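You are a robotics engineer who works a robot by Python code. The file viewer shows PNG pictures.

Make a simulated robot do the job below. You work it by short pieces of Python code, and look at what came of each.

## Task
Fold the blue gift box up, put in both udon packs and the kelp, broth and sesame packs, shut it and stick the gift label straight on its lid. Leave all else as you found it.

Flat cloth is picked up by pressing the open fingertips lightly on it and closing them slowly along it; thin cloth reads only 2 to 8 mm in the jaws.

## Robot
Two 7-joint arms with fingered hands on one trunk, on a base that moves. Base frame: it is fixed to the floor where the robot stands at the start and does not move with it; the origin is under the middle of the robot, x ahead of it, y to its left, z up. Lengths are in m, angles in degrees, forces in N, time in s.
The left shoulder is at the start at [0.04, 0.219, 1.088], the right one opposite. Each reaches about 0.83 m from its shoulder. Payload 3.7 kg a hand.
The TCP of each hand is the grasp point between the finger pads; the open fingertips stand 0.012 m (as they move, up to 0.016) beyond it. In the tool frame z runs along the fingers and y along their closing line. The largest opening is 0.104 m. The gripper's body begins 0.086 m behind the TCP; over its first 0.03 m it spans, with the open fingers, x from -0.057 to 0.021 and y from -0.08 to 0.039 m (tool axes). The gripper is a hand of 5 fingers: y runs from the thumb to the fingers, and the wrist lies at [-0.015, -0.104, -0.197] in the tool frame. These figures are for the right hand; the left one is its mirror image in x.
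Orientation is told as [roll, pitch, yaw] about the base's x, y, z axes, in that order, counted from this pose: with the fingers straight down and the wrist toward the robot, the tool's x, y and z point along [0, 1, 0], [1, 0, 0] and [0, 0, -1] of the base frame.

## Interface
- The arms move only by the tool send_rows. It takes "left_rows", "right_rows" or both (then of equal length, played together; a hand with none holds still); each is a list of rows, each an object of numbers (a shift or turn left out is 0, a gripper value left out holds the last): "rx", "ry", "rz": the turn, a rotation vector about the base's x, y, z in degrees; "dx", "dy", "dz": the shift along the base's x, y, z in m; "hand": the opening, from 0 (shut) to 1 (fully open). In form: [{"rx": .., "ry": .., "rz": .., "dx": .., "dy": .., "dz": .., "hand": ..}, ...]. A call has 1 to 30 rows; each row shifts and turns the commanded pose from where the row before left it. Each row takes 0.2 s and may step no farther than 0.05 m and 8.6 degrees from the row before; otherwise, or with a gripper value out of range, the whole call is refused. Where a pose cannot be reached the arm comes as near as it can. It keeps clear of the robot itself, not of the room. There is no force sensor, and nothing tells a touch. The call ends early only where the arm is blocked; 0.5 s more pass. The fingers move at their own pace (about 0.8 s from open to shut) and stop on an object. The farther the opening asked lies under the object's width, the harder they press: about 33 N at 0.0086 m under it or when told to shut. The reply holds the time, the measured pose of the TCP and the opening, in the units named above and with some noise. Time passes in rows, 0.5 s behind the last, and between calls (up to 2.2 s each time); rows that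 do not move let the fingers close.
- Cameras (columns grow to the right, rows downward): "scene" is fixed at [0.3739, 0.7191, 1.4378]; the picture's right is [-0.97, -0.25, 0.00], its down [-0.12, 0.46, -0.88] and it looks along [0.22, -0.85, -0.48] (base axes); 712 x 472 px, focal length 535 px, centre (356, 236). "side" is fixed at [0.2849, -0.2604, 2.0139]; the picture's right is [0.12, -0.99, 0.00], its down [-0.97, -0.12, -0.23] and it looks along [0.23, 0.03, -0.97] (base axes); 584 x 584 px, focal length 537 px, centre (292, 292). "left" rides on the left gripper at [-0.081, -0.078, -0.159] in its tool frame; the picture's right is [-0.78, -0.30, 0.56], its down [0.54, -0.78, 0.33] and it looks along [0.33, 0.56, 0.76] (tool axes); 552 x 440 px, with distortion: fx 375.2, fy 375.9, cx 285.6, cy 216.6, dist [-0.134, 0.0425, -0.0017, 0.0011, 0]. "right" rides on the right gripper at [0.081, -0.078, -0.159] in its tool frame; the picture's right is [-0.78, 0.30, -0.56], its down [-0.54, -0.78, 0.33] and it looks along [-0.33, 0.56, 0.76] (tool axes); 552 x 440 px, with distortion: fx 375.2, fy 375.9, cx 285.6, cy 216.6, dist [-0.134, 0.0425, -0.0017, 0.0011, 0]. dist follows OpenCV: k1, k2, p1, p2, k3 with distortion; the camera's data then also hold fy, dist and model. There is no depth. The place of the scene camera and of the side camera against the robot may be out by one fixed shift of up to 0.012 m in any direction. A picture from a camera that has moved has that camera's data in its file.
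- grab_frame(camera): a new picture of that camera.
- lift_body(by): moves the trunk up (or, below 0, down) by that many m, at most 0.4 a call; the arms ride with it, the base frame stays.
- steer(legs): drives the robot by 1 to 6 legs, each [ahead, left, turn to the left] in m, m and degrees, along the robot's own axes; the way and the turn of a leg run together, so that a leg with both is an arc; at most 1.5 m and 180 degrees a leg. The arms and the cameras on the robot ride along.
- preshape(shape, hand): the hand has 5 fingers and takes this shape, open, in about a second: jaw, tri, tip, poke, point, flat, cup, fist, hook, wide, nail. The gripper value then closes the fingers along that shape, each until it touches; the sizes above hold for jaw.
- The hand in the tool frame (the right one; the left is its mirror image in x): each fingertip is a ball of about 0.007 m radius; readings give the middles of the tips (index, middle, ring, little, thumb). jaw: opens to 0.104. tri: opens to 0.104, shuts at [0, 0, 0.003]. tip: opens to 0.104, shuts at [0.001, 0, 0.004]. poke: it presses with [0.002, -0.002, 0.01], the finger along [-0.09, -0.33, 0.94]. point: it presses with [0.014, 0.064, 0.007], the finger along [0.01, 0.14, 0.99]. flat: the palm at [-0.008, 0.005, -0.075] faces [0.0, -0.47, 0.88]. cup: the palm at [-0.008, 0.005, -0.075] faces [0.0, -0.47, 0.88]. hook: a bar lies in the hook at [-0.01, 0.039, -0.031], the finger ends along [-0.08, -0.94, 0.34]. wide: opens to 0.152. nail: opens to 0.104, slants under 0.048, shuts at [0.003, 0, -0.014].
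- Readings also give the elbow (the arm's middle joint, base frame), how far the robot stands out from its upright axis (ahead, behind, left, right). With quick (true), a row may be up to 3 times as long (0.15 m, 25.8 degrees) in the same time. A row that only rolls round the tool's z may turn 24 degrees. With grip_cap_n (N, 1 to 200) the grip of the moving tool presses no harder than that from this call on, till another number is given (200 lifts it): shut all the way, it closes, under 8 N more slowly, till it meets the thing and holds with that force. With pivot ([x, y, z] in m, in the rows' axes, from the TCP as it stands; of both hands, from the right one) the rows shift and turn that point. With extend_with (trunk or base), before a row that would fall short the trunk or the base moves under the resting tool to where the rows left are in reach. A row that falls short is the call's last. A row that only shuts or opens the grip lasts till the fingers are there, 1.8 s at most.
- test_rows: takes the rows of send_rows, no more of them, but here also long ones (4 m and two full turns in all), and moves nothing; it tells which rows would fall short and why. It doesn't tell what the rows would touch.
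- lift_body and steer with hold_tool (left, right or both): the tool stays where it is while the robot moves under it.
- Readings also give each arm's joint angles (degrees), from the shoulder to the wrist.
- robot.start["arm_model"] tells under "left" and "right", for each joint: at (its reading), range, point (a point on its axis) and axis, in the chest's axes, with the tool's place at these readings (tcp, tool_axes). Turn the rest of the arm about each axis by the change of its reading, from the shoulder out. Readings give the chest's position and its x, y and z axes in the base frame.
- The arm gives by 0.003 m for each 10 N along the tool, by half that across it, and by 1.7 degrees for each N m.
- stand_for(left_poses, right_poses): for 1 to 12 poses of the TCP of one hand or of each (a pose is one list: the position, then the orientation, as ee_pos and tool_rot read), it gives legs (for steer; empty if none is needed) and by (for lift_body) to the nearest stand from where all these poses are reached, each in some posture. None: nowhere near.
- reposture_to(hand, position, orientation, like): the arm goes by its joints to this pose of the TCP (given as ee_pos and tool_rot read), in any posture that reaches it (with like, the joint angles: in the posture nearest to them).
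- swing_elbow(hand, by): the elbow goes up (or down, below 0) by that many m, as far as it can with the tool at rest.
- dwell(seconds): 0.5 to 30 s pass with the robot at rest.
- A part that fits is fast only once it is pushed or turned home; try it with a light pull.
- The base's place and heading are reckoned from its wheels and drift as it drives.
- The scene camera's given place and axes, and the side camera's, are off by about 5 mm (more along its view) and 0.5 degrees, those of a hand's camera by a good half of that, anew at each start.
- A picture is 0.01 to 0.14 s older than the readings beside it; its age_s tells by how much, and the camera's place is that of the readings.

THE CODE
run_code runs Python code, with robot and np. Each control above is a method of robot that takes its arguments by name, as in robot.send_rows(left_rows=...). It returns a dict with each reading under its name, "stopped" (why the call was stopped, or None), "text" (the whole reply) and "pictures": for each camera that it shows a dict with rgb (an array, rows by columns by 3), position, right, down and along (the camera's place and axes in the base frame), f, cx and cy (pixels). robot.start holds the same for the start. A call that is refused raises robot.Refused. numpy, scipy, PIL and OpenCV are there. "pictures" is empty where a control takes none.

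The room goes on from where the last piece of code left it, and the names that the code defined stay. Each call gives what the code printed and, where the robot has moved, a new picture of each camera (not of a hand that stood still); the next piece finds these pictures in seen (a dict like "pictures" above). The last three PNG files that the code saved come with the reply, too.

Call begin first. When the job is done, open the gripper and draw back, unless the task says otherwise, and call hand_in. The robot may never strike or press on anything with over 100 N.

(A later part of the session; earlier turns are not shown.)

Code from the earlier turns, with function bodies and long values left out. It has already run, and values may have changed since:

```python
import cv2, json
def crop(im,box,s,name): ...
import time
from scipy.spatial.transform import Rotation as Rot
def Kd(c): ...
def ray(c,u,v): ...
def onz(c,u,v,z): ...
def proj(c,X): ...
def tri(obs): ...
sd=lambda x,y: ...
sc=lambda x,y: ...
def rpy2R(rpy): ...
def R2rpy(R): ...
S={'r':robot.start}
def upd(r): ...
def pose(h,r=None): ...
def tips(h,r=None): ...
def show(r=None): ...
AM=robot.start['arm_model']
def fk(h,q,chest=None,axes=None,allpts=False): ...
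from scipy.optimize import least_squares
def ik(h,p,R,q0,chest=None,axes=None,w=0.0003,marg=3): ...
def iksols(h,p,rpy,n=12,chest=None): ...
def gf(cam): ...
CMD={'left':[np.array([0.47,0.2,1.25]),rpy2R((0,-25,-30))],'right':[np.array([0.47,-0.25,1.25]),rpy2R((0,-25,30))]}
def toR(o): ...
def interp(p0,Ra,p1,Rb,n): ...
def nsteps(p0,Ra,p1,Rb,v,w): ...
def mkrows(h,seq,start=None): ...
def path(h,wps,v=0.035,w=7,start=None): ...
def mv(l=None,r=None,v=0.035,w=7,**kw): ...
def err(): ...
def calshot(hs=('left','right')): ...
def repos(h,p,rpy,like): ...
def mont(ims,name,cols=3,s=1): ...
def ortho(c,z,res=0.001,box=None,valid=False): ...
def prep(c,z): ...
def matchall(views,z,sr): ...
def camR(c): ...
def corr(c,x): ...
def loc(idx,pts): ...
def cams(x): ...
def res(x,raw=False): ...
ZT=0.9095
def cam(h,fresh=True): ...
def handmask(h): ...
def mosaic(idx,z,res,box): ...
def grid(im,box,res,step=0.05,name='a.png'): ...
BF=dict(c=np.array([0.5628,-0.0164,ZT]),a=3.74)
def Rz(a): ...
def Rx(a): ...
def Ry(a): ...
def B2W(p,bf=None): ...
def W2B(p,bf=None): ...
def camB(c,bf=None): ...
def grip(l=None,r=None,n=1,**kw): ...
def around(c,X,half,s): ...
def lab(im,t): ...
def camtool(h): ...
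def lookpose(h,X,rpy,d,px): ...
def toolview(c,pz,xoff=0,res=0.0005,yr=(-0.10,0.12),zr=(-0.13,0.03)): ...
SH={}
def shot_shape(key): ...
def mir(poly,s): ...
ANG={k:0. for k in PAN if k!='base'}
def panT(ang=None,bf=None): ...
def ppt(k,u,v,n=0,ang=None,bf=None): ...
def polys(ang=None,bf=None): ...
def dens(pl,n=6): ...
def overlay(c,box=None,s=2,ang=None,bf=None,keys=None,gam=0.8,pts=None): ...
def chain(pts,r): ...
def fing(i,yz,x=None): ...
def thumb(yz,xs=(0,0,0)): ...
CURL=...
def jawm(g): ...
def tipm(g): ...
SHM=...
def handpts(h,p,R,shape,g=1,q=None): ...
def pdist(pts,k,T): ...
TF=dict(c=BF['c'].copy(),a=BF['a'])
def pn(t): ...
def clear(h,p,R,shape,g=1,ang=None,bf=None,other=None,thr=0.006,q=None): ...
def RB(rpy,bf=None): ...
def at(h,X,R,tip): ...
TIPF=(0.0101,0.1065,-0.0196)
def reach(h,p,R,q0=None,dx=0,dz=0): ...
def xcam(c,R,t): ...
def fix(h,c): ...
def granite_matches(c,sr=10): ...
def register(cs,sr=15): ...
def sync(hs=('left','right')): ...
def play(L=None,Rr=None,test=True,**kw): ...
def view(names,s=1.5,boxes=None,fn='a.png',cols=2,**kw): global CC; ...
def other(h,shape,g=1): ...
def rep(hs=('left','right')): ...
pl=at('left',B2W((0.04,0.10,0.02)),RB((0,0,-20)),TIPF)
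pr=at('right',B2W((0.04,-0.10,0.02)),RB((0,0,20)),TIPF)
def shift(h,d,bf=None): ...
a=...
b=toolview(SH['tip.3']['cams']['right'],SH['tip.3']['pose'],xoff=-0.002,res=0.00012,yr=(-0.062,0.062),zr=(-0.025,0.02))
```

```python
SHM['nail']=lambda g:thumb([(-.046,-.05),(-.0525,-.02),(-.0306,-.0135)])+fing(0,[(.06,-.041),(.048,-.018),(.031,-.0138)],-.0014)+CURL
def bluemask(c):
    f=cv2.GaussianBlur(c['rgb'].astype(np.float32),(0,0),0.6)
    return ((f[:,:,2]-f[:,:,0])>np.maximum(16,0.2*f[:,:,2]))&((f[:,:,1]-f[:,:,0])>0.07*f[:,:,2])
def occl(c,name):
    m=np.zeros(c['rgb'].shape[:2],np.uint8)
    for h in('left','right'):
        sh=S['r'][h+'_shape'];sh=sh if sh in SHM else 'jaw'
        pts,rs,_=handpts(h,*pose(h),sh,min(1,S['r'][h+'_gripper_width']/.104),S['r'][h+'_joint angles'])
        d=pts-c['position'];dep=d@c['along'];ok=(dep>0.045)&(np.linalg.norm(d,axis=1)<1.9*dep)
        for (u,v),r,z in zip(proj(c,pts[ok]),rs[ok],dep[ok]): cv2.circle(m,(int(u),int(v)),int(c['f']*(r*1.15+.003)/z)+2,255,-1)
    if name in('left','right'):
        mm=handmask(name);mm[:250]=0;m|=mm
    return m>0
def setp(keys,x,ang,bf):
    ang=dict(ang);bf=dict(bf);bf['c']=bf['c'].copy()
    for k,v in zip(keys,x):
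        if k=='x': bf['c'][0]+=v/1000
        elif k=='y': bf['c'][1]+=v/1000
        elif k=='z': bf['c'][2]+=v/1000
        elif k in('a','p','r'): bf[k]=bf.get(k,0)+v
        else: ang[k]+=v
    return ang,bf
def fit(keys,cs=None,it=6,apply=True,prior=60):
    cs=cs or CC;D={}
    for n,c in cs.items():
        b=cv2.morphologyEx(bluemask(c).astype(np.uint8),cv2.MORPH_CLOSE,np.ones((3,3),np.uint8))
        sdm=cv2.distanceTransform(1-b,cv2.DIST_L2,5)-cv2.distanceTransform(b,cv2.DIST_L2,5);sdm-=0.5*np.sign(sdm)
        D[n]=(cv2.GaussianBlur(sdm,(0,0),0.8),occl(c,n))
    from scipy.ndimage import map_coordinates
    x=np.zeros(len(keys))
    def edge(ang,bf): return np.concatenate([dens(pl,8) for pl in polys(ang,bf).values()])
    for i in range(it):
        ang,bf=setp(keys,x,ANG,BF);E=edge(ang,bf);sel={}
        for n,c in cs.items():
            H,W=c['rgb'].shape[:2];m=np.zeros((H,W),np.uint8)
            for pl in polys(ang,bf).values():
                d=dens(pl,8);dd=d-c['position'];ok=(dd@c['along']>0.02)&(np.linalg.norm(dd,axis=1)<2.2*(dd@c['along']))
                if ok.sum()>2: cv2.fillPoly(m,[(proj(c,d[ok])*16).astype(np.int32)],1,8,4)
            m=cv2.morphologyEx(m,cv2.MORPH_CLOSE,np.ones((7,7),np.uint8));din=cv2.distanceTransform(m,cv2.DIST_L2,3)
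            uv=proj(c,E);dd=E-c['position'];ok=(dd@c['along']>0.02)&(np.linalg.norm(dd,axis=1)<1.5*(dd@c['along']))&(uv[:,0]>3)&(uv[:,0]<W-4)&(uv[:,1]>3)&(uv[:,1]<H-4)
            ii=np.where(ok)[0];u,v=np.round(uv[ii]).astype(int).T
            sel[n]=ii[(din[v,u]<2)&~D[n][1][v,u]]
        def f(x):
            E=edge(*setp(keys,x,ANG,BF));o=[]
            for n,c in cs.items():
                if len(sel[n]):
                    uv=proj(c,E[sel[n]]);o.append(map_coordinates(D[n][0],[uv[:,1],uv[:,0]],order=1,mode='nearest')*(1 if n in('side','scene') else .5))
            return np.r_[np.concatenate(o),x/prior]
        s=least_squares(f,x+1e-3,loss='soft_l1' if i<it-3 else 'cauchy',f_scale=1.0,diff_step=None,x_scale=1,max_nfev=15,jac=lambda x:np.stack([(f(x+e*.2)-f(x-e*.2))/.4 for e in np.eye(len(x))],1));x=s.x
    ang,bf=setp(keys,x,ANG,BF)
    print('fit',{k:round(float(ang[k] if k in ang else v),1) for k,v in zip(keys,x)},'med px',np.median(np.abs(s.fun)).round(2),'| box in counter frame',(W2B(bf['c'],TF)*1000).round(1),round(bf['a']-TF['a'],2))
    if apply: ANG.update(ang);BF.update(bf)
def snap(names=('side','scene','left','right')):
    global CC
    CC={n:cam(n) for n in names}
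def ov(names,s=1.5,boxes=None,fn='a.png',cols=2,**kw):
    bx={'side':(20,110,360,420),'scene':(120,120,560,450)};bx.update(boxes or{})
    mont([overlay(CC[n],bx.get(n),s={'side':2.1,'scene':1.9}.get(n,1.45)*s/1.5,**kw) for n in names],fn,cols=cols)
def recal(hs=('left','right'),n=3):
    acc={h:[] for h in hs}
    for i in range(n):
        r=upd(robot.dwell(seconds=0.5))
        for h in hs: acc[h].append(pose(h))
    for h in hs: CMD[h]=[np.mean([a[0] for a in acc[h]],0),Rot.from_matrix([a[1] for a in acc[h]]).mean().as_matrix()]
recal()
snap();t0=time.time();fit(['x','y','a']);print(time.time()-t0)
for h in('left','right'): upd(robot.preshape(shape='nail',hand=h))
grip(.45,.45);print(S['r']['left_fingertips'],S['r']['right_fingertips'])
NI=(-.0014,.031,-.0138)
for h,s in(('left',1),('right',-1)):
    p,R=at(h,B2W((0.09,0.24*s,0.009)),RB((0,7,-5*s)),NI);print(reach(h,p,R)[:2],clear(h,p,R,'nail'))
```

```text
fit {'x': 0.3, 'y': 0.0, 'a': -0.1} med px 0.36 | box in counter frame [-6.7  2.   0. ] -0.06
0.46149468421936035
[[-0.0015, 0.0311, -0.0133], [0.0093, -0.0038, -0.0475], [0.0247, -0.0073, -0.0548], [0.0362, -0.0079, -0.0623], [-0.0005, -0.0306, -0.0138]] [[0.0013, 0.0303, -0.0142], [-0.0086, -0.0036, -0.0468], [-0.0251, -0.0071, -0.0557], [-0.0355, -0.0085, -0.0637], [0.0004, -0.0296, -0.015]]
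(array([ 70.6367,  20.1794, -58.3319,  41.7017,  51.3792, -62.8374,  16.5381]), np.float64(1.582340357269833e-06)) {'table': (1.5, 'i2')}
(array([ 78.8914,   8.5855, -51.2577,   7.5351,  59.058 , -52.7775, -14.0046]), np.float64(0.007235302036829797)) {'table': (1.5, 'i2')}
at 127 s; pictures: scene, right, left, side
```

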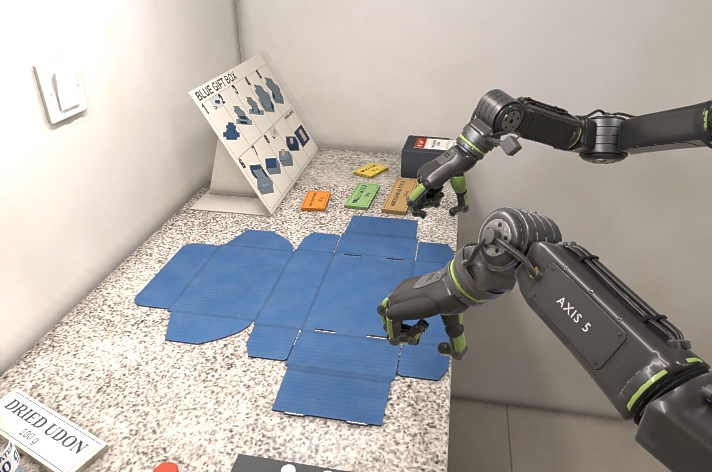

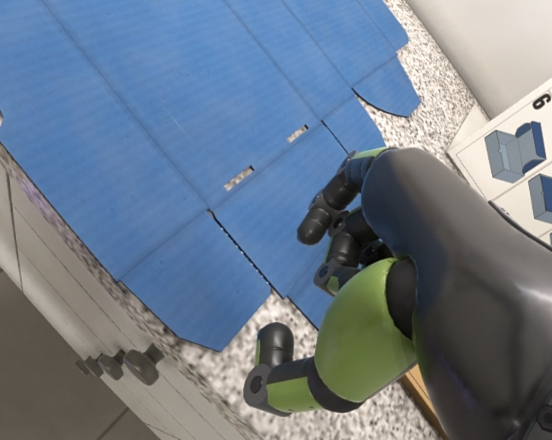

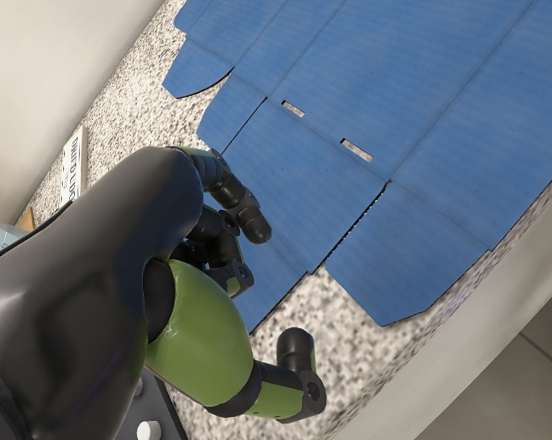

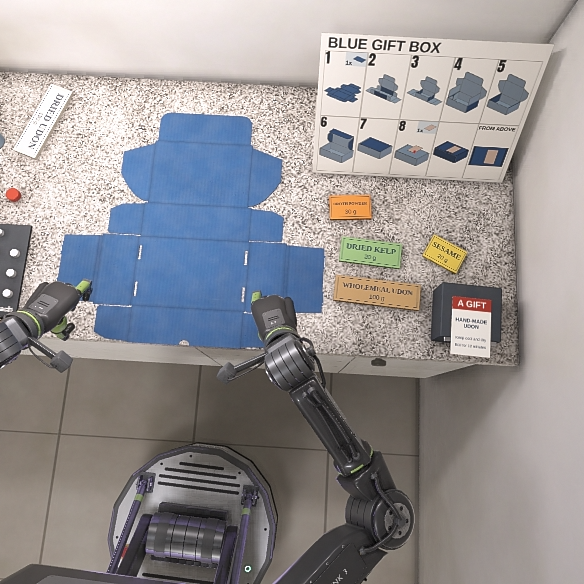

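```python
def gl(z,u=0.083): return dict(l=at('left',B2W((u,0.23,z)),RB((0,5,-3)),NI),r=at('right',B2W((u,-0.23,z)),RB((0,4,-3)),NI))
print(reach('right',*gl(0.009)['r'])[:2])
mv(**gl(0.05))
for z in(0.02,0.013,0.010,0.008,0.0065):
    mv(**gl(z),v=0.015);print(z);rep()
```

```text
(array([ 72.8703,  16.1011, -58.0597,  30.3291,  52.8095, -55.9825,  11.0643]), np.float64(2.939533631143283e-06))
0.02
   left err [-1.7  0.6 -1. ] tipz [18.5 55.6 63.1 70.6 24.4] w 0.049
   right err [-0.3  0.6  1.3] tipz [21.4 56.7 65.3 72.2 26.5] w 0.0462
0.013
   left err [-1.5 -0.3  0.6] tipz [13.1 50.2 57.7 65.2 19. ] w 0.049
   right err [-1.4  1.6  0.2] tipz [13.3 48.6 57.2 64.1 18.4] w 0.0462
0.01
   left err [-2.4  0.8 -0.1] tipz [ 9.4 46.5 54.  61.5 15.3] w 0.049
   right err [-0.   0.3 -0.4] tipz [ 9.7 45.  53.6 60.5 14.8] w 0.0462
0.008
   left err [-1.9  0.7  1.3] tipz [ 8.8 45.9 53.4 60.9 14.7] w 0.049
   right err [0.3 1.1 0.2] tipz [ 8.3 43.6 52.2 59.1 13.4] w 0.0462
0.0065
   left err [-0.1  0.9  2.2] tipz [ 9.9 45.3 52.8 60.3 14.1] w 0.0478
   right err [1.5 1.  0.7] tipz [ 7.4 42.5 51.1 57.9 12.3] w 0.0466
at 134 s; pictures: scene, right, left, side
```

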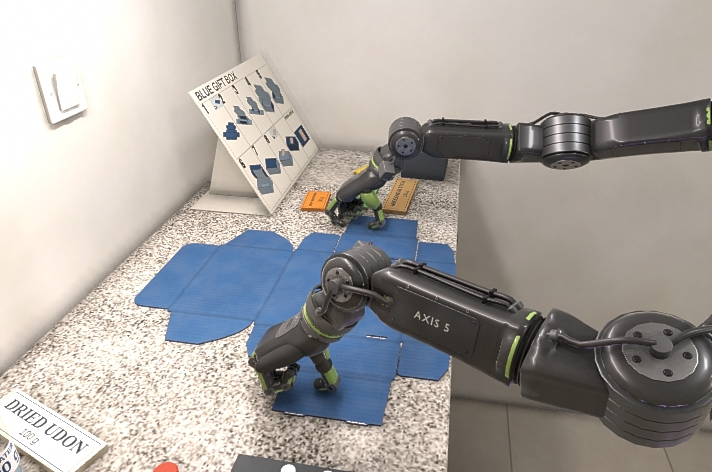

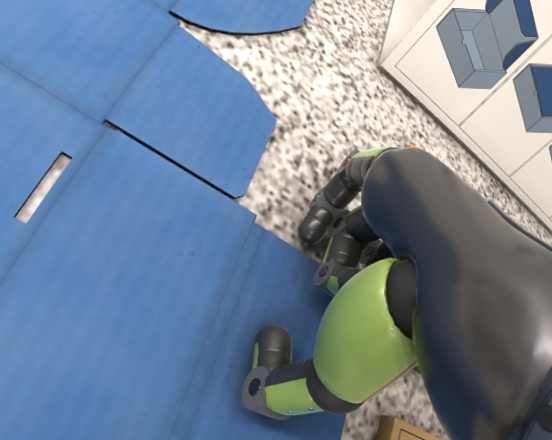

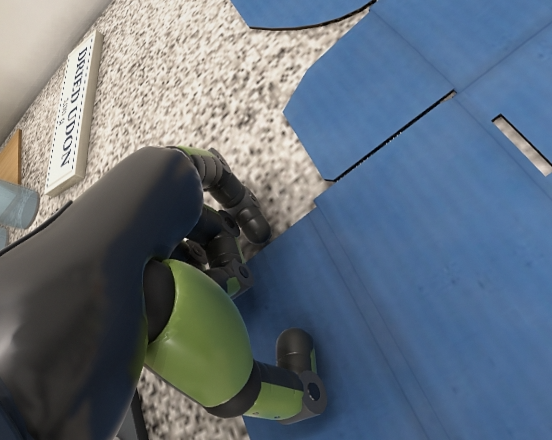

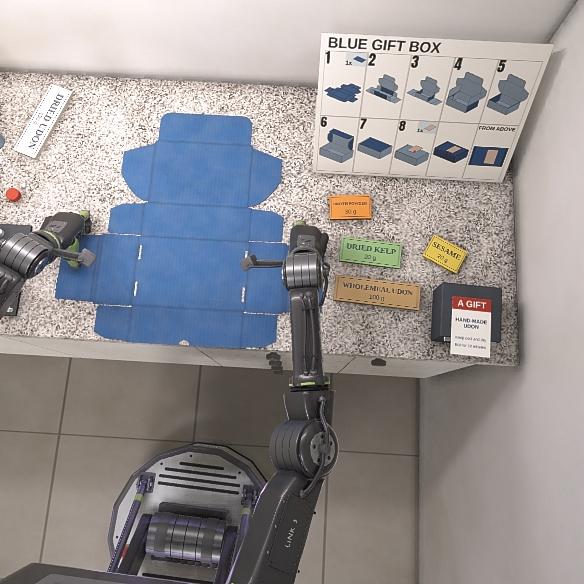

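```python
mv(l=shift('left',(0,0,-.0005)),r=shift('right',(0,0,-.002)));rep()
mv(l=shift('left',(-0.058,0.0,0)),r=shift('right',(-0.058,0.0,0)),v=0.005);rep()
BF['c']=B2W((-0.05,0,0));snap();fit(['x','y','a'])
```

```text
left err [-2.   1.4  1. ] tipz [ 8.2 43.6 51.1 58.6 12.4] w 0.0478
   right err [2.6 0.7 2.5] tipz [ 7.4 42.4 50.9 57.7 12.1] w 0.0466
   left err [-1.2  1.4  1.1] tipz [ 8.3 43.7 51.2 58.7 12.4] w 0.0481
   right err [1.2 2.7 2.5] tipz [ 7.7 42.4 51.  57.8 11.5] w 0.0469
fit {'x': -2.7, 'y': -0.2, 'a': 0.3} med px 0.37 | box in counter frame [-59.4   2.    0. ] 0.27
at 138 s; pictures: scene, right, left, side
```

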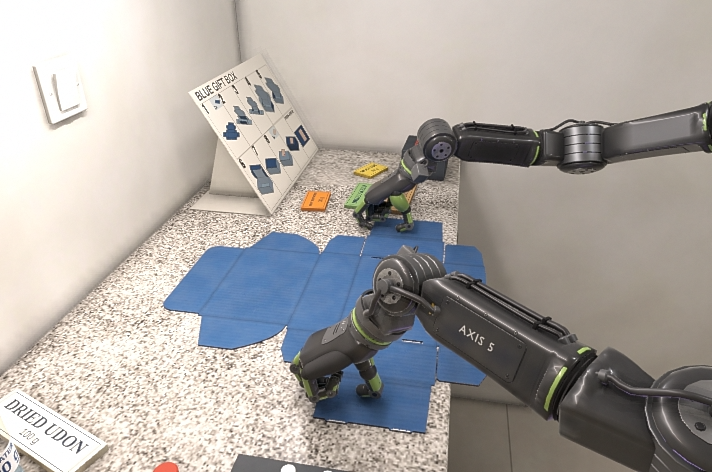

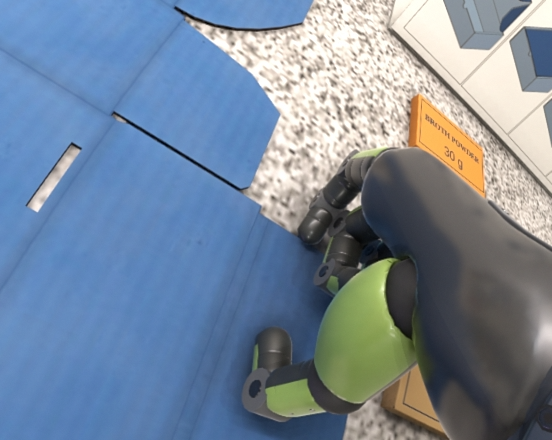

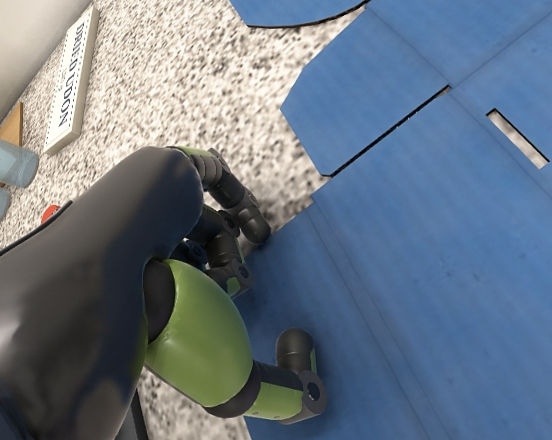

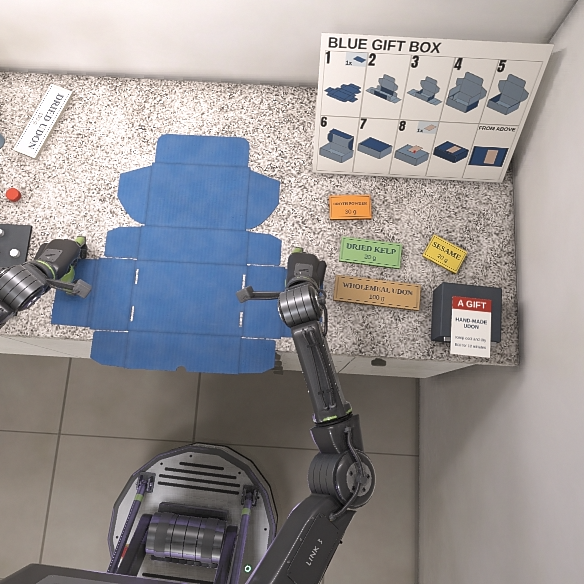

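```python
mv(l=shift('left',(-0.045,0.0,0)),r=shift('right',(-0.045,0.0,0)),v=0.005);rep()
BF['c']=B2W((-0.045,0,0))
mv(l=shift('left',(-0.002,0.0,0.014)),r=shift('right',(-0.002,0.0,0.014)),v=0.003);rep()
snap();fit(['x','y','a'])
```

```text
left err [-1.5  2.2  1.6] tipz [ 8.8 44.2 51.7 59.2 12.9] w 0.0481
   right err [0.6 2.5 2.6] tipz [ 8.  42.5 51.  57.8 12.5] w 0.0467
   left err [-1.9  0.8 -0.3] tipz [20.8 56.3 63.8 71.2 25.1] w 0.0469
   right err [-1.4  1.  -0.5] tipz [18.6 53.4 62.  68.9 23.6] w 0.047
fit {'x': -2.3, 'y': -0.6, 'a': -0.2} med px 0.4 | box in counter frame [-106.8    1.3    0. ] 0.02
at 142 s; pictures: scene, right, left, side
```

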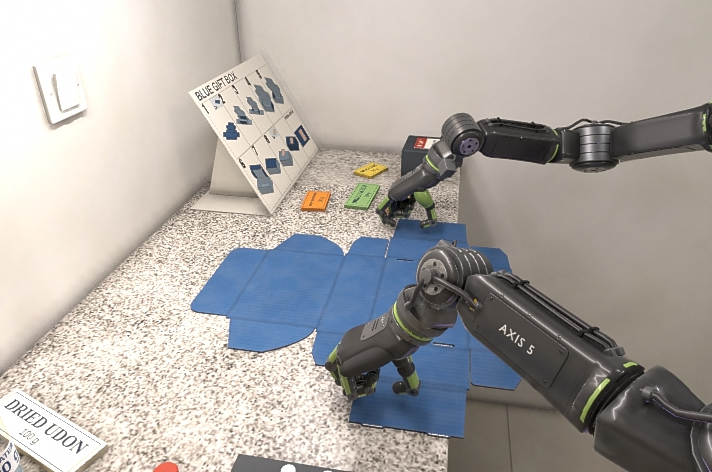

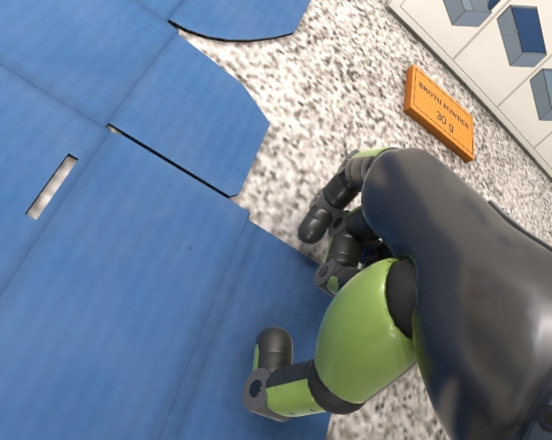

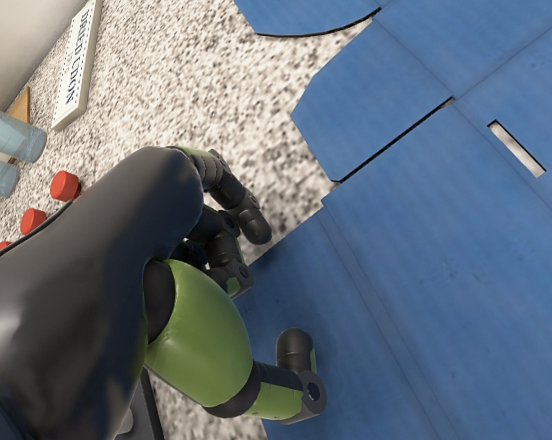

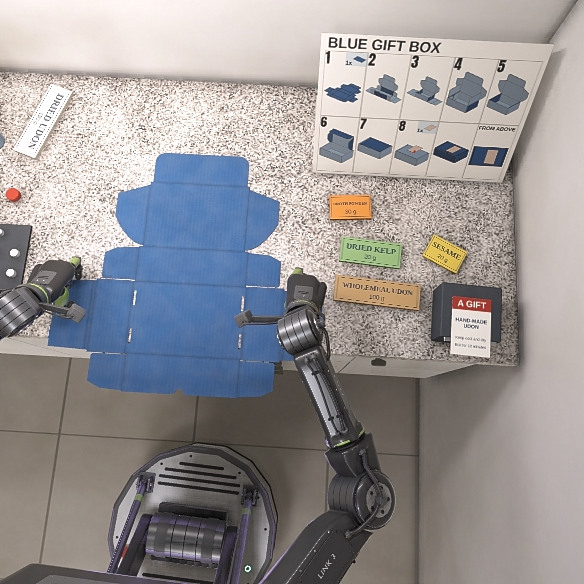

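```python
mv(l=shift('left',(0.01,0,0.08)),r=shift('right',(0.01,0,0.10)),v=0.025)
upd(robot.preshape(shape='jaw',hand='left'));upd(robot.preshape(shape='flat',hand='right'))
def A(**k): d=dict(ANG);d.update(k);return d
hold=(B2W((0.012,0.015,0.0125)),RB((0,0,-78)))
RF=RB((0,-15,20))
def fpose(th,r=0.055,n=-0.0095): return at('right',ppt('F',-0.0768-r,-0.005,n,A(F=th)),RF,TIPF)
HL=handpts('left',*hold,'jaw',.75,reach('left',*hold)[0])
for th in(-20,0,30,60,90,125):
    p,R=fpose(th);q,e,j=reach('right',p,R)
    print(th,q.round(0),round(e,4),clear('right',p,R,'flat',ang=A(F=max(th,0)),other=HL,q=q),clear('left',*hold,'jaw',.75,ang=A(F=max(th,0))))
pre=at('right',B2W((-0.19,-0.02,0.06)),RF,TIPF);pre2=at('right',B2W((-0.185,-0.005,-0.03)),RF,TIPF)
print(reach('right',*pre)[:2],reach('right',*pre2)[:2])
mv(l=[(hold[0]+[0,0,0.06],hold[1],.75)])
mv(l=hold,v=0.012);rep()
```

```text
-20 [ 14.  42. -64. 134. -10. -65.  55.] 0.0 {'F': (0.7, 'm1')} {'base': (-0.5, 'm2'), 'table': (1.0, 'm2')}
0 [ 13.  42. -62. 138.  -9. -69.  54.] 0.0 {'F': (-9.2, 'm1')} {'base': (-0.5, 'm2'), 'table': (1.0, 'm2')}
30 [ 43.  47. -89. 141.  -5. -76.  74.] 0.0025 {'F': (-0.2, 'm1')} {'base': (-0.5, 'm2'), 'table': (1.0, 'm2')}
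60 [ 61.  46. -99. 141.   3. -76.  82.] 0.0054 {'F': (1.3, 'm2')} {'base': (-0.5, 'm2'), 'table': (1.0, 'm2')}
90 [ 26.  39. -57. 139.   7. -78.  49.] 0.0 {'F': (1.3, 'm2')} {'base': (-0.5, 'm2'), 'table': (1.0, 'm2')}
125 [ 30.  38. -56. 133.  11. -74.  48.] 0.0 {'F': (1.3, 'm2')} {'base': (-0.5, 'm2'), 'table': (1.0, 'm2')}
(array([  68.2843,   37.4842, -123.906 ,  141.    ,  -13.2586,  -84.1794,  100.6524]), np.float64(0.0743903808568656)) (array([  6.232 ,  45.1414, -69.1694, 139.9399, -22.5754, -67.6447,  59.5633]), np.float64(6.530032984269001e-06))
   left err [-0.2 -0.1  1. ] tipz [ 9.4 10.4 13.5 26.4 10.2] w 0.079
   right err [-2.3  0.2  1.1] tipz [127.3 121.3 125.2 139.6 150.4] w 0.0961
at 150 s; pictures: scene, right, left, side
```

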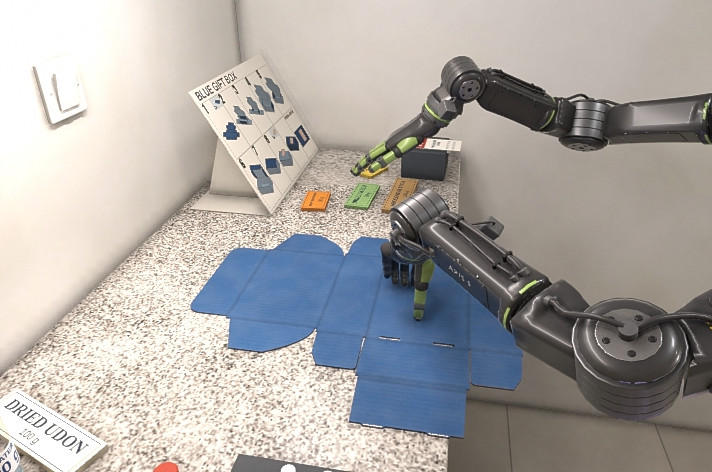

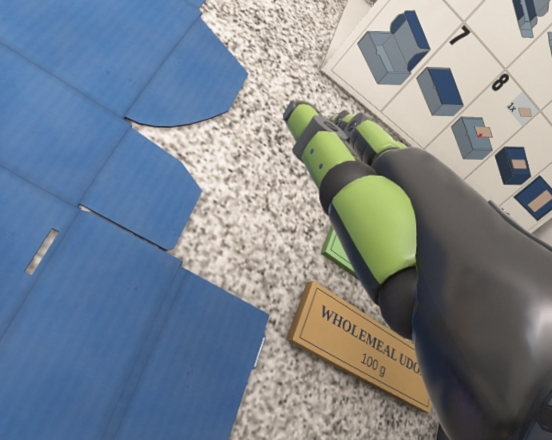

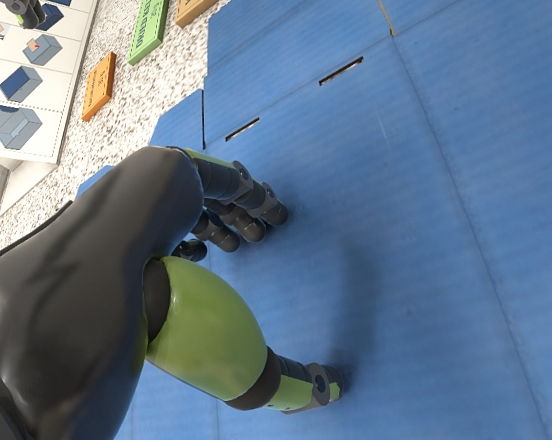

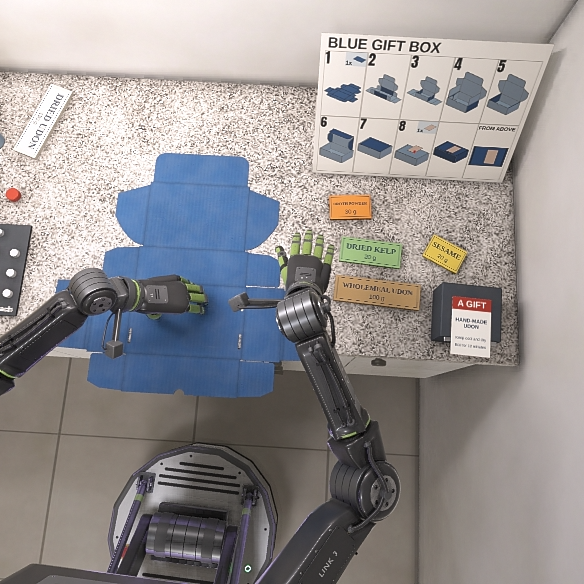

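```python
def touch(h,k,u,v,R,tip,shape,g=1,ang=None,side=-1,gap=0.0):
    "hand pose with tip over panel point (u,v), slid along the panel normal until the hand just touches that panel"
    T=panT(ang);nrm=T[k][0][:,2]*side;X=T[k][0]@[u,v,0]+T[k][1]
    p,_=at(h,X,R,tip);pts,rs,tag=handpts(h,p,R,shape,g);d=0.08
    for i in range(60):
        c=(pdist(pts+nrm*d,k,T)-rs).min()-gap
        if c<0.0002 or d<-0.03: break
        d-=c
    return p+nrm*d,R
for yaw,pit in((35,-15),(45,-15),(45,-28),(60,-20)):
    RF=RB((0,pit,yaw));print(yaw,pit)
    for th in(0,30,60,90,125):
        p,R=touch('right','F',-.132,0.015,RF,TIPF,'flat',ang=A(F=th));q,e,j=reach('right',p,R)
        print('  ',th,q.round(0),round(e,4),clear('right',p,R,'flat',ang=A(F=th),other=HL,q=q),j[5].round(2))
```

```text
35 -15
   0 [  8.  45. -52. 131.   9. -50.  32.] 0.0 {'F': (0.1, 'l1')} [ 0.13 -0.18  1.  ]
   30 [ 17.  48. -55. 138.  13. -57.  37.] 0.0 {'F': (0.2, 'l1')} [ 0.13 -0.18  1.04]
   60 [ 22.  47. -53. 139.  19. -61.  35.] 0.0 {'F': (0.0, 'r2')} [ 0.15 -0.17  1.07]
   90 [ 28.  46. -53. 135.  25. -62.  34.] 0.0 {'F': (0.0, 'r2')} [ 0.17 -0.17  1.08]
   125 [ 33.  44. -54. 128.  29. -59.  32.] 0.0 {'F': (-0.0, 'r2')} [ 0.21 -0.17  1.08]
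45 -15
   0 [ 14.  51. -54. 126.  26. -38.  18.] 0.0 {'F': (0.0, 'l0')} [ 0.16 -0.21  0.99]
   30 [ 20.  54. -54. 134.  29. -45.  23.] 0.0 {'F': (0.0, 'l1')} [ 0.16 -0.21  1.04]
   60 [ 27.  54. -54. 135.  35. -48.  23.] 0.0 {'F': (-0.0, 'l2')} [ 0.17 -0.21  1.07]
   90 [ 33.  53. -54. 131.  41. -50.  21.] 0.0 {'F': (0.0, 'r2')} [ 0.2  -0.2   1.08]
   125 [ 37.  49. -54. 124.  46. -49.  16.] 0.0 {'F': (-0.0, 'r2')} [ 0.24 -0.2   1.08]
45 -28
   0 [ -0.  47. -42. 121.  28. -21.   5.] 0.0 {'F': (0.0, 'l0')} [ 0.15 -0.22  0.95]
   30 [  3.  49. -41. 128.  27. -27.  10.] 0.0 {'F': (-0.0, 'l2')} [ 0.15 -0.22  0.99]
   60 [  8.  51. -43. 129.  29. -30.  13.] 0.0 {'F': (-0.0, 'r2')} [ 0.16 -0.22  1.01]
   90 [ 16.  51. -45. 127.  34. -31.  14.] 0.0 {'F': (-0.0, 'r2')} [ 0.19 -0.22  1.02]
   125 [ 23.  48. -48. 120.  39. -30.  10.] 0.0 {'F': (-0.0, 'r2')} [ 0.22 -0.22  1.02]
60 -20
   0 [ 32.  57. -71. 112.  70. -18. -24.] 0.0 {'F': (0.1, 'palm')} [ 0.21 -0.25  0.96]
   30 [ 33.  61. -67. 121.  65. -23. -14.] 0.0 {'F': (0.1, 'l0')} [ 0.21 -0.25  1.01]
   60 [ 35.  61. -62. 124.  68. -28. -13.] 0.0 {'F': (0.0, 'l2')} [ 0.21 -0.25  1.04]
   90 [ 36.  58. -57. 121.  73. -34. -16.] 0.0 {'F': (-0.0, 'l2')} [ 0.24 -0.25  1.06]
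   125 [ 37.  52. -52. 113.  79. -40. -23.] 0.0 {'F': (0.0, 'l2')} [ 0.28 -0.24  1.06]
at 150 s; pictures: none, as the robot has not moved
```

```python
def check(h,seq,shape,g=1,ang=None,oth=None,thr=0.006,every=1,verbose=True):
    q=S['r'][h+'_joint angles'];worst={};mq=99;me=0;rg=np.array(AM[h]['range'])
    if oth is None:
        o='left' if h=='right' else 'right';sh=S['r'][o+'_shape'];oth=other(o,sh if sh in SHM else 'jaw',min(1,S['r'][o+'_gripper_width']/.104))
    for i,e in enumerate(seq):
        if i%every and i!=len(seq)-1: continue
        q,er=ik(h,e[0],e[1],q,marg=1);me=max(me,er)
        an=ang[i] if isinstance(ang,list) else ang
        for k,v in clear(h,e[0],e[1],shape,g,ang=an,other=oth,thr=thr,q=q).items():
            if k not in worst or v[0]<worst[k][0]: worst[k]=v+(i,)
    if verbose: print(h,'n',len(seq),'ik err',round(me,4),'q end',q.round(0),worst)
    return worst
RF=RB((0,-28,38))
wps=[at('right',B2W((-0.06,-0.14,0.075)),RB((0,-20,45)),TIPF),at('right',B2W((-0.175,-0.03,0.035)),RB((0,-28,50)),TIPF),at('right',B2W((-0.178,-0.0,-0.03)),RB((0,-28,45)),TIPF),at('right',B2W((-0.128,0.015,-0.03)),RF,TIPF)]
seq=path('right',wps,v=0.025);w=check('right',seq,'flat')
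if not w: play(Rr=seq);rep()
```

```text
right n 21 ik err 0.0 q end [-13.  32. -28. 122.  26. -29.  -7.] {}
   left err [0.4 0.5 2.2] tipz [10.8 11.4 15.1 28.  11.1] w 0.0802
   right err [0.3 1.  0.5] tipz [-29.2 -29.4 -30.9 -29.4 -29.5] w 0.0961
at 154 s; pictures: scene, right, side
```

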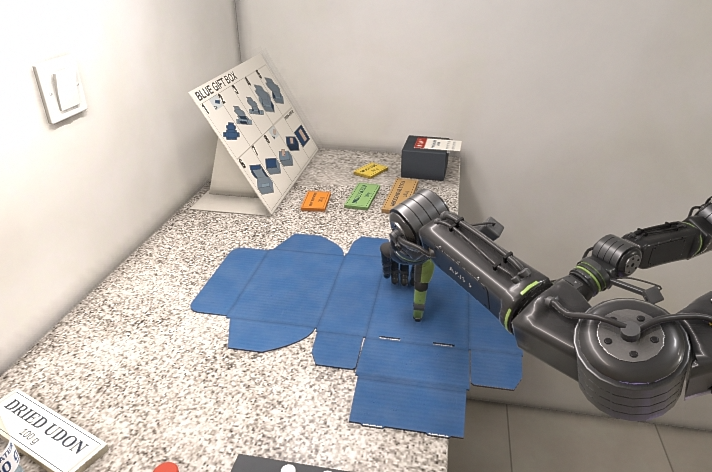

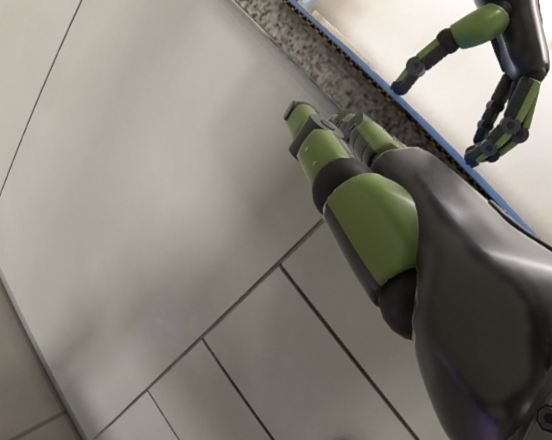

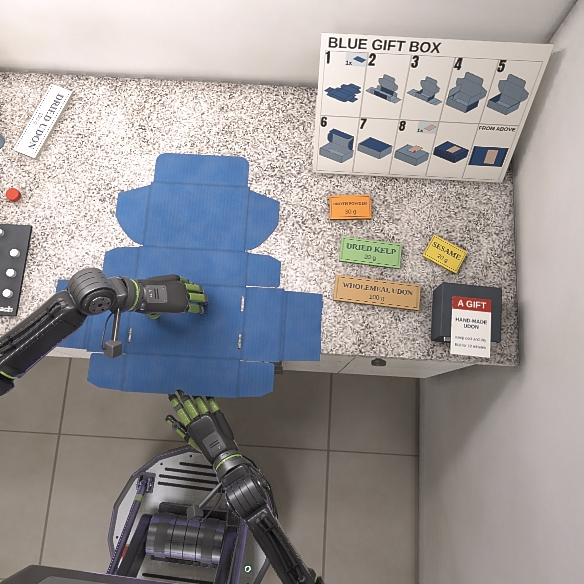

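```python
mv(l=shift('left',(0,0,-.0015)))
def arcF(ths,u=-.132,v=0.015): return [touch('right','F',u,v,RF,TIPF,'flat',ang=A(F=t)) for t in ths]
play(Rr=path('right',arcF(range(0,61,6)),v=0.012));rep()
ANG['F']=60;snap();fit(['x','y','a','F'])
play(Rr=path('right',arcF(range(54,5,-6)),v=0.012));rep()
ANG['F']=35;snap();fit(['F']);fit(['x','y','a','F','eFl','eFr'])
ov(['left','scene'],s=1.2)
```

```text
left err [ 0.8 -0.8  9. ] tipz [15.3 15.9 19.6 32.9 17.1] w 0.0784
   right err [-2.3 -0.1 -1.7] tipz [41.2 40.3 37.1 41.  40.9] w 0.0961
fit {'x': 0.9, 'y': -0.0, 'a': 0.2, 'F': 47.9} med px 0.51 | box in counter frame [-105.8    1.3    0. ] 0.19
   left err [ 1.3 -1.4  3.9] tipz [10.8 11.2 15.3 29.1 10.7] w 0.0764
   right err [ 0.   1.9 -2.2] tipz [ -9.8 -10.3  -1.2 -10.2 -10.4] w 0.0961
fit {'F': 19.3} med px 0.57 | box in counter frame [-105.8    1.3    0. ] 0.19
fit {'x': 0.4, 'y': -0.6, 'a': 0.3, 'F': 18.7, 'eFl': 1.7, 'eFr': -0.9} med px 0.48 | box in counter frame [-105.5    0.6    0. ] 0.47
at 160 s; pictures: scene, right, left, side, a.png
```

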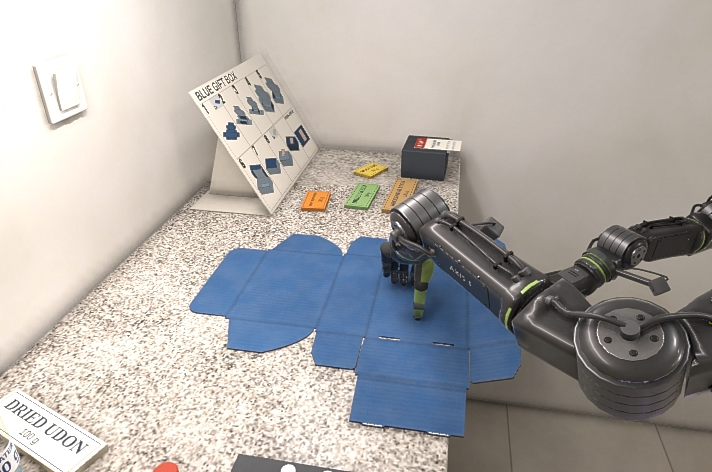

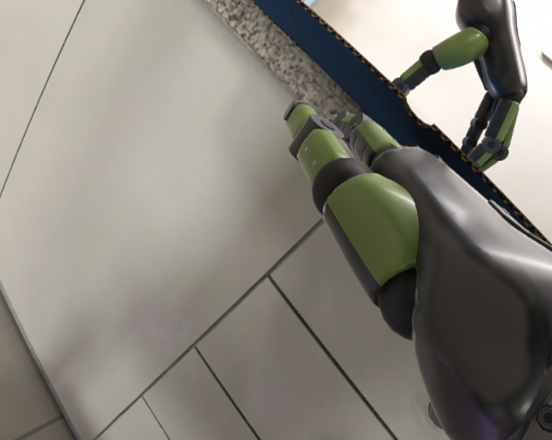

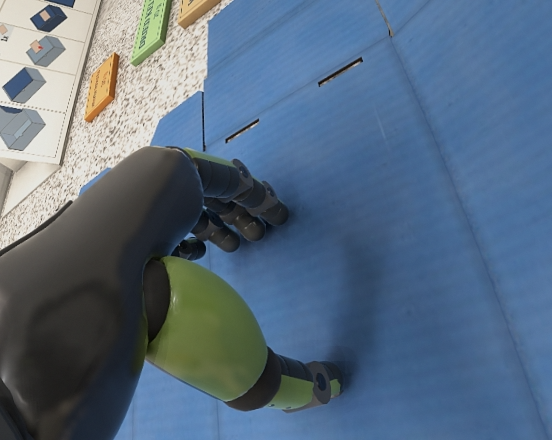

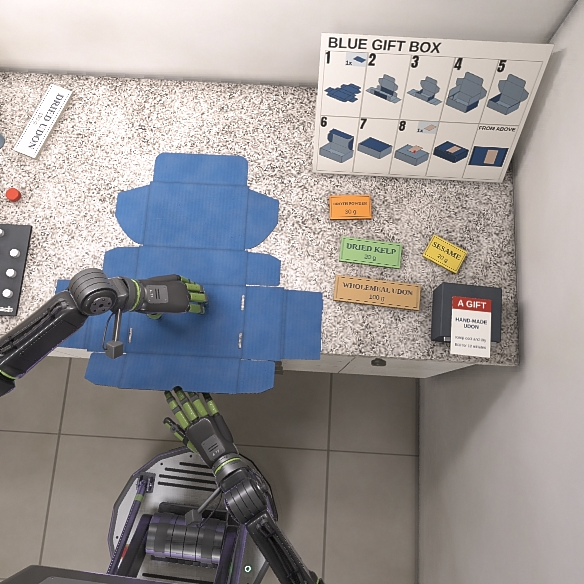

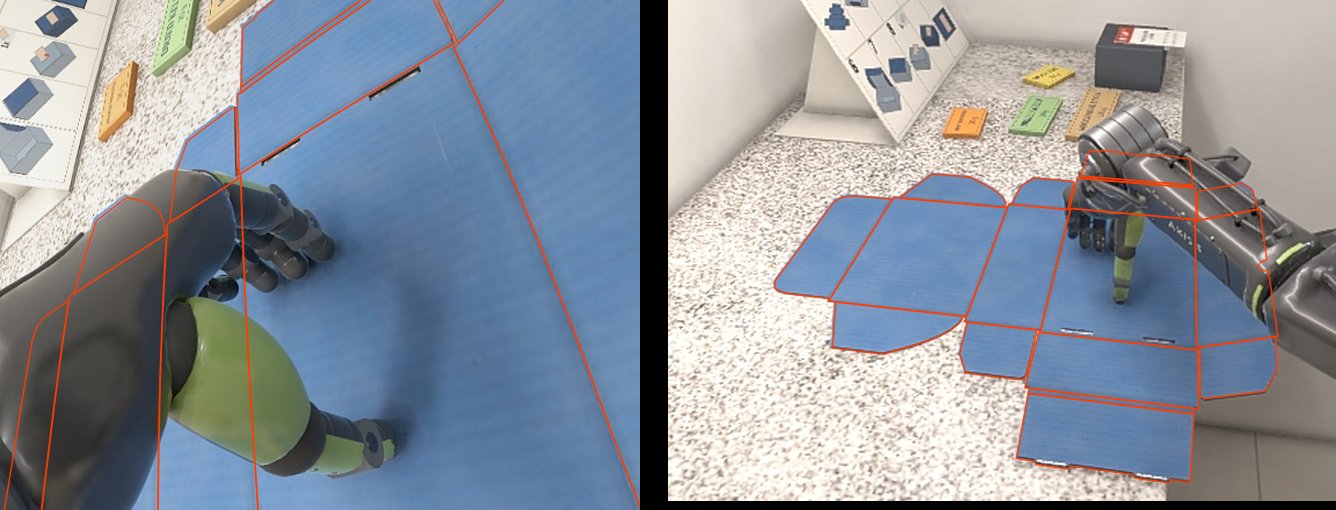

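```python
mv(l=shift('left',(0,0,-.002)))
play(Rr=path('right',arcF(range(12,97,6),u=-.137),v=0.012));rep()
ANG['F']=88;snap();fit(['x','y','a','F']);ov(['side','scene'],s=1.2)
play(Rr=path('right',arcF(range(90,35,-6),u=-.137),v=0.012));rep()
ANG['F']=55;snap();fit(['F']);fit(['x','y','a','F'])
```

```text
left err [ 1.1 -1.7  5.9] tipz [11.5 12.2 15.  28.8 11.8] w 0.0735
   right err [-1.   1.9  0.8] tipz [63.8 63.5 63.4 63.7 62.9] w 0.0961
fit {'x': 6.2, 'y': -2.3, 'a': 2.4, 'F': 91.5} med px 0.48 | box in counter frame [-99.4  -2.1   0. ] 2.82
   left err [-0.2 -0.2  5.7] tipz [11.2 11.4 14.7 28.6 11.7] w 0.0736
   right err [-0.9  2.8  9.7] tipz [41.5 42.1 49.3 41.6 38.4] w 0.0961
fit {'F': 48.0} med px 0.44 | box in counter frame [-99.4  -2.1   0. ] 2.82
fit {'x': 0.0, 'y': 0.0, 'a': 0.0, 'F': 48.0} med px 0.44 | box in counter frame [-99.4  -2.1   0. ] 2.83
at 167 s; pictures: scene, right, side, a.png
```

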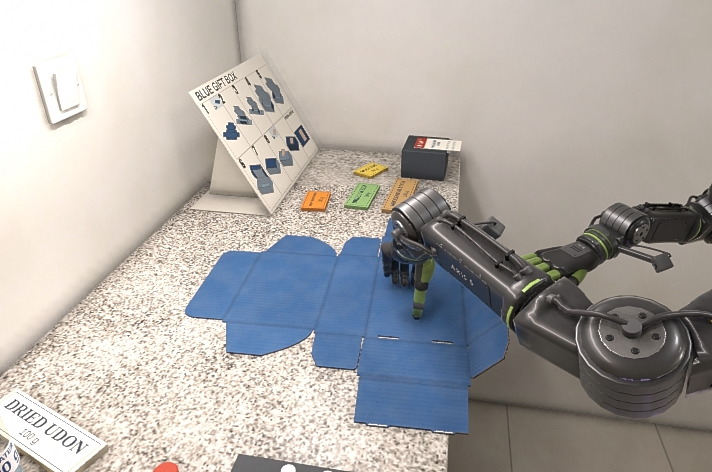

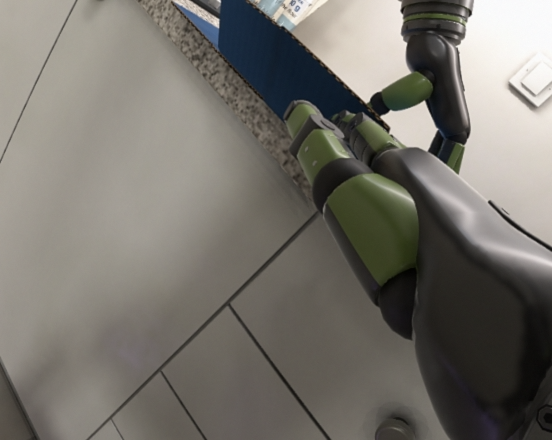

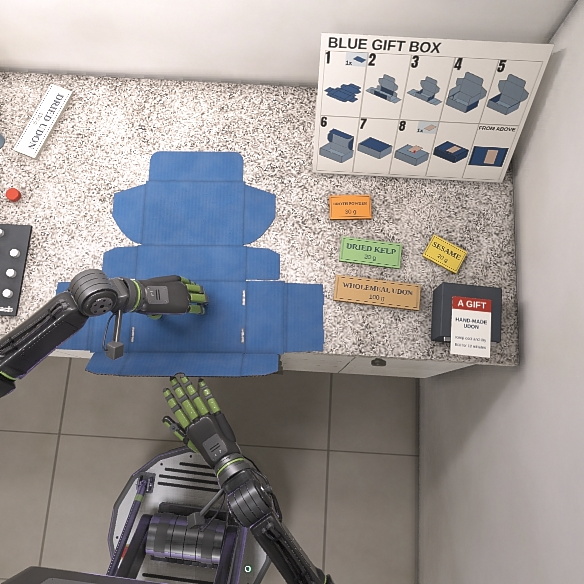

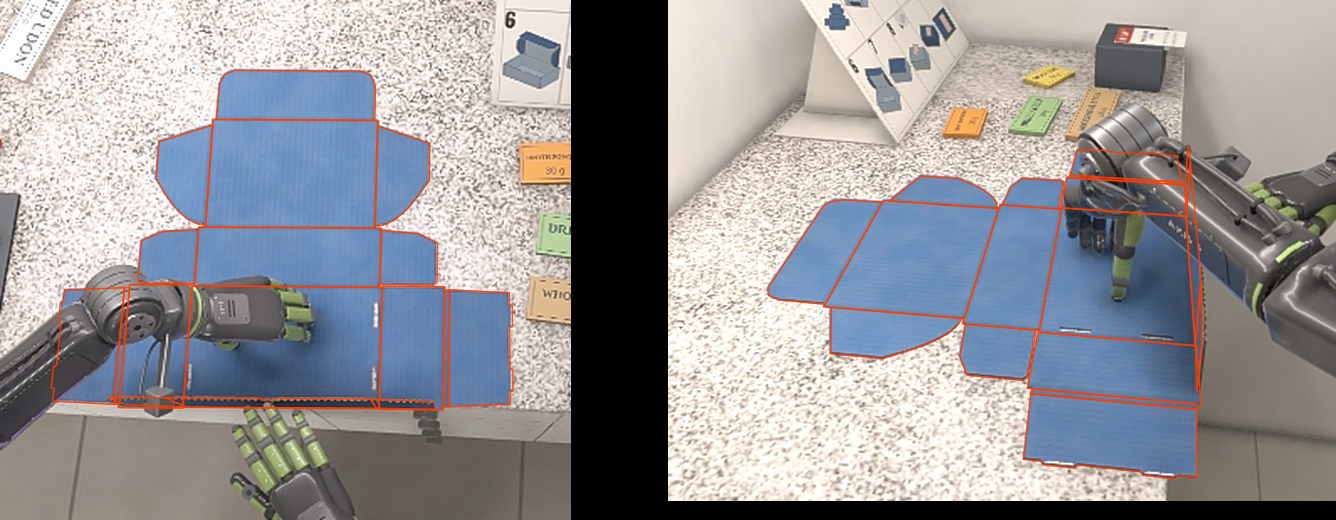

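```python
print(S['r']['text'])
upd(robot.dwell(seconds=2));rep();err()
snap();fit(['F'])
print(W2B(tips('right')))
mont([overlay(CC['right'],(180,0,552,260),s=2,pts=tips('right')),overlay(CC['side'],(130,340,270,440),s=5,pts=tips('right'))],'a.png',cols=2)
```

```text
t: 166.8
left_ee_pos: [0.4652, -0.0046, 0.9242]
left_tool_rot: [0.3, 0.0, -74.1]
left_gripper_width: 0.0736
left_shape: jaw
left_fingertips: [[-0.0058, 0.0456, 0.0035], [0.0114, 0.0446, 0.0034], [0.0274, 0.0463, 0.0001], [0.0427, 0.0461, -0.0137], [0.0007, -0.0432, 0.003]]
left_joint angles: [68.2, 16.2, -67.0, 66.0, 83.5, -63.7, -33.7]
left_elbow: [0.2289, 0.2916, 1.1029]
right_ee_pos: [0.2593, -0.0701, 0.8802]
right_tool_rot: [-1.5, -30.5, 42.8]
right_gripper_width: 0.0961
right_shape: flat
right_fingertips: [[0.012, 0.0963, -0.0258], [-0.0116, 0.1065, -0.0198], [-0.0319, 0.1025, -0.03], [-0.0552, 0.0753, -0.0365], [0.0398, 0.056, -0.0467]]
right_joint angles: [-10.4, 35.6, -26.4, 132.4, 24.5, -36.0, 0.6]
right_elbow: [-0.0913, -0.3957, 0.9447]
right joints allow a turn about the tool's z of: [50.0, -290.0]
trunk travel left (down, up): [-0.445, 0.026]
robot x, y, heading: [-0.0988, -0.0032, -0.3]
stands out: [0.633, 0.311, 0.367, 0.471]
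chest position: [-0.1019, -0.0009, 1.2091]
chest axes: [[1.0, 0.0017, 0.0007], [-0.0017, 1.0, 0.0006], [-0.0007, -0.0006, 1.0]]
   left err [-2.6 -1.2  4.9] tipz [10.4 10.7 14.1 28.  10.8] w 0.0749
   right err [-2.2  3.1 13. ] tipz [46.3 47.3 45.1 46.4 41.9] w 0.0961
left pos [ 0.4628 -0.0056  0.9234] err mm [-2.6 -1.2  4.9] rot [ 0.  -0.4 -0.1] w 0.0749 q [ 68.  16. -67.  66.  84. -64. -34.]
right pos [ 0.258  -0.0698  0.8835] err mm [-2.2  3.1 13. ] rot [ 1.2 -4.   0.2] w 0.0961 q [-11.  36. -26. 133.  24. -34.   0.]
fit {'F': 43.1} med px 0.4 | box in counter frame [-99.4  -2.1   0. ] 2.83
[[-0.1608  0.0288  0.0463]
 [-0.1375  0.0164  0.0473]
 [-0.134  -0.0058  0.0451]
 [-0.141  -0.0396  0.0464]
 [-0.2137  0.0252  0.0419]]
at 169 s; pictures: scene, right, side, a.png
```

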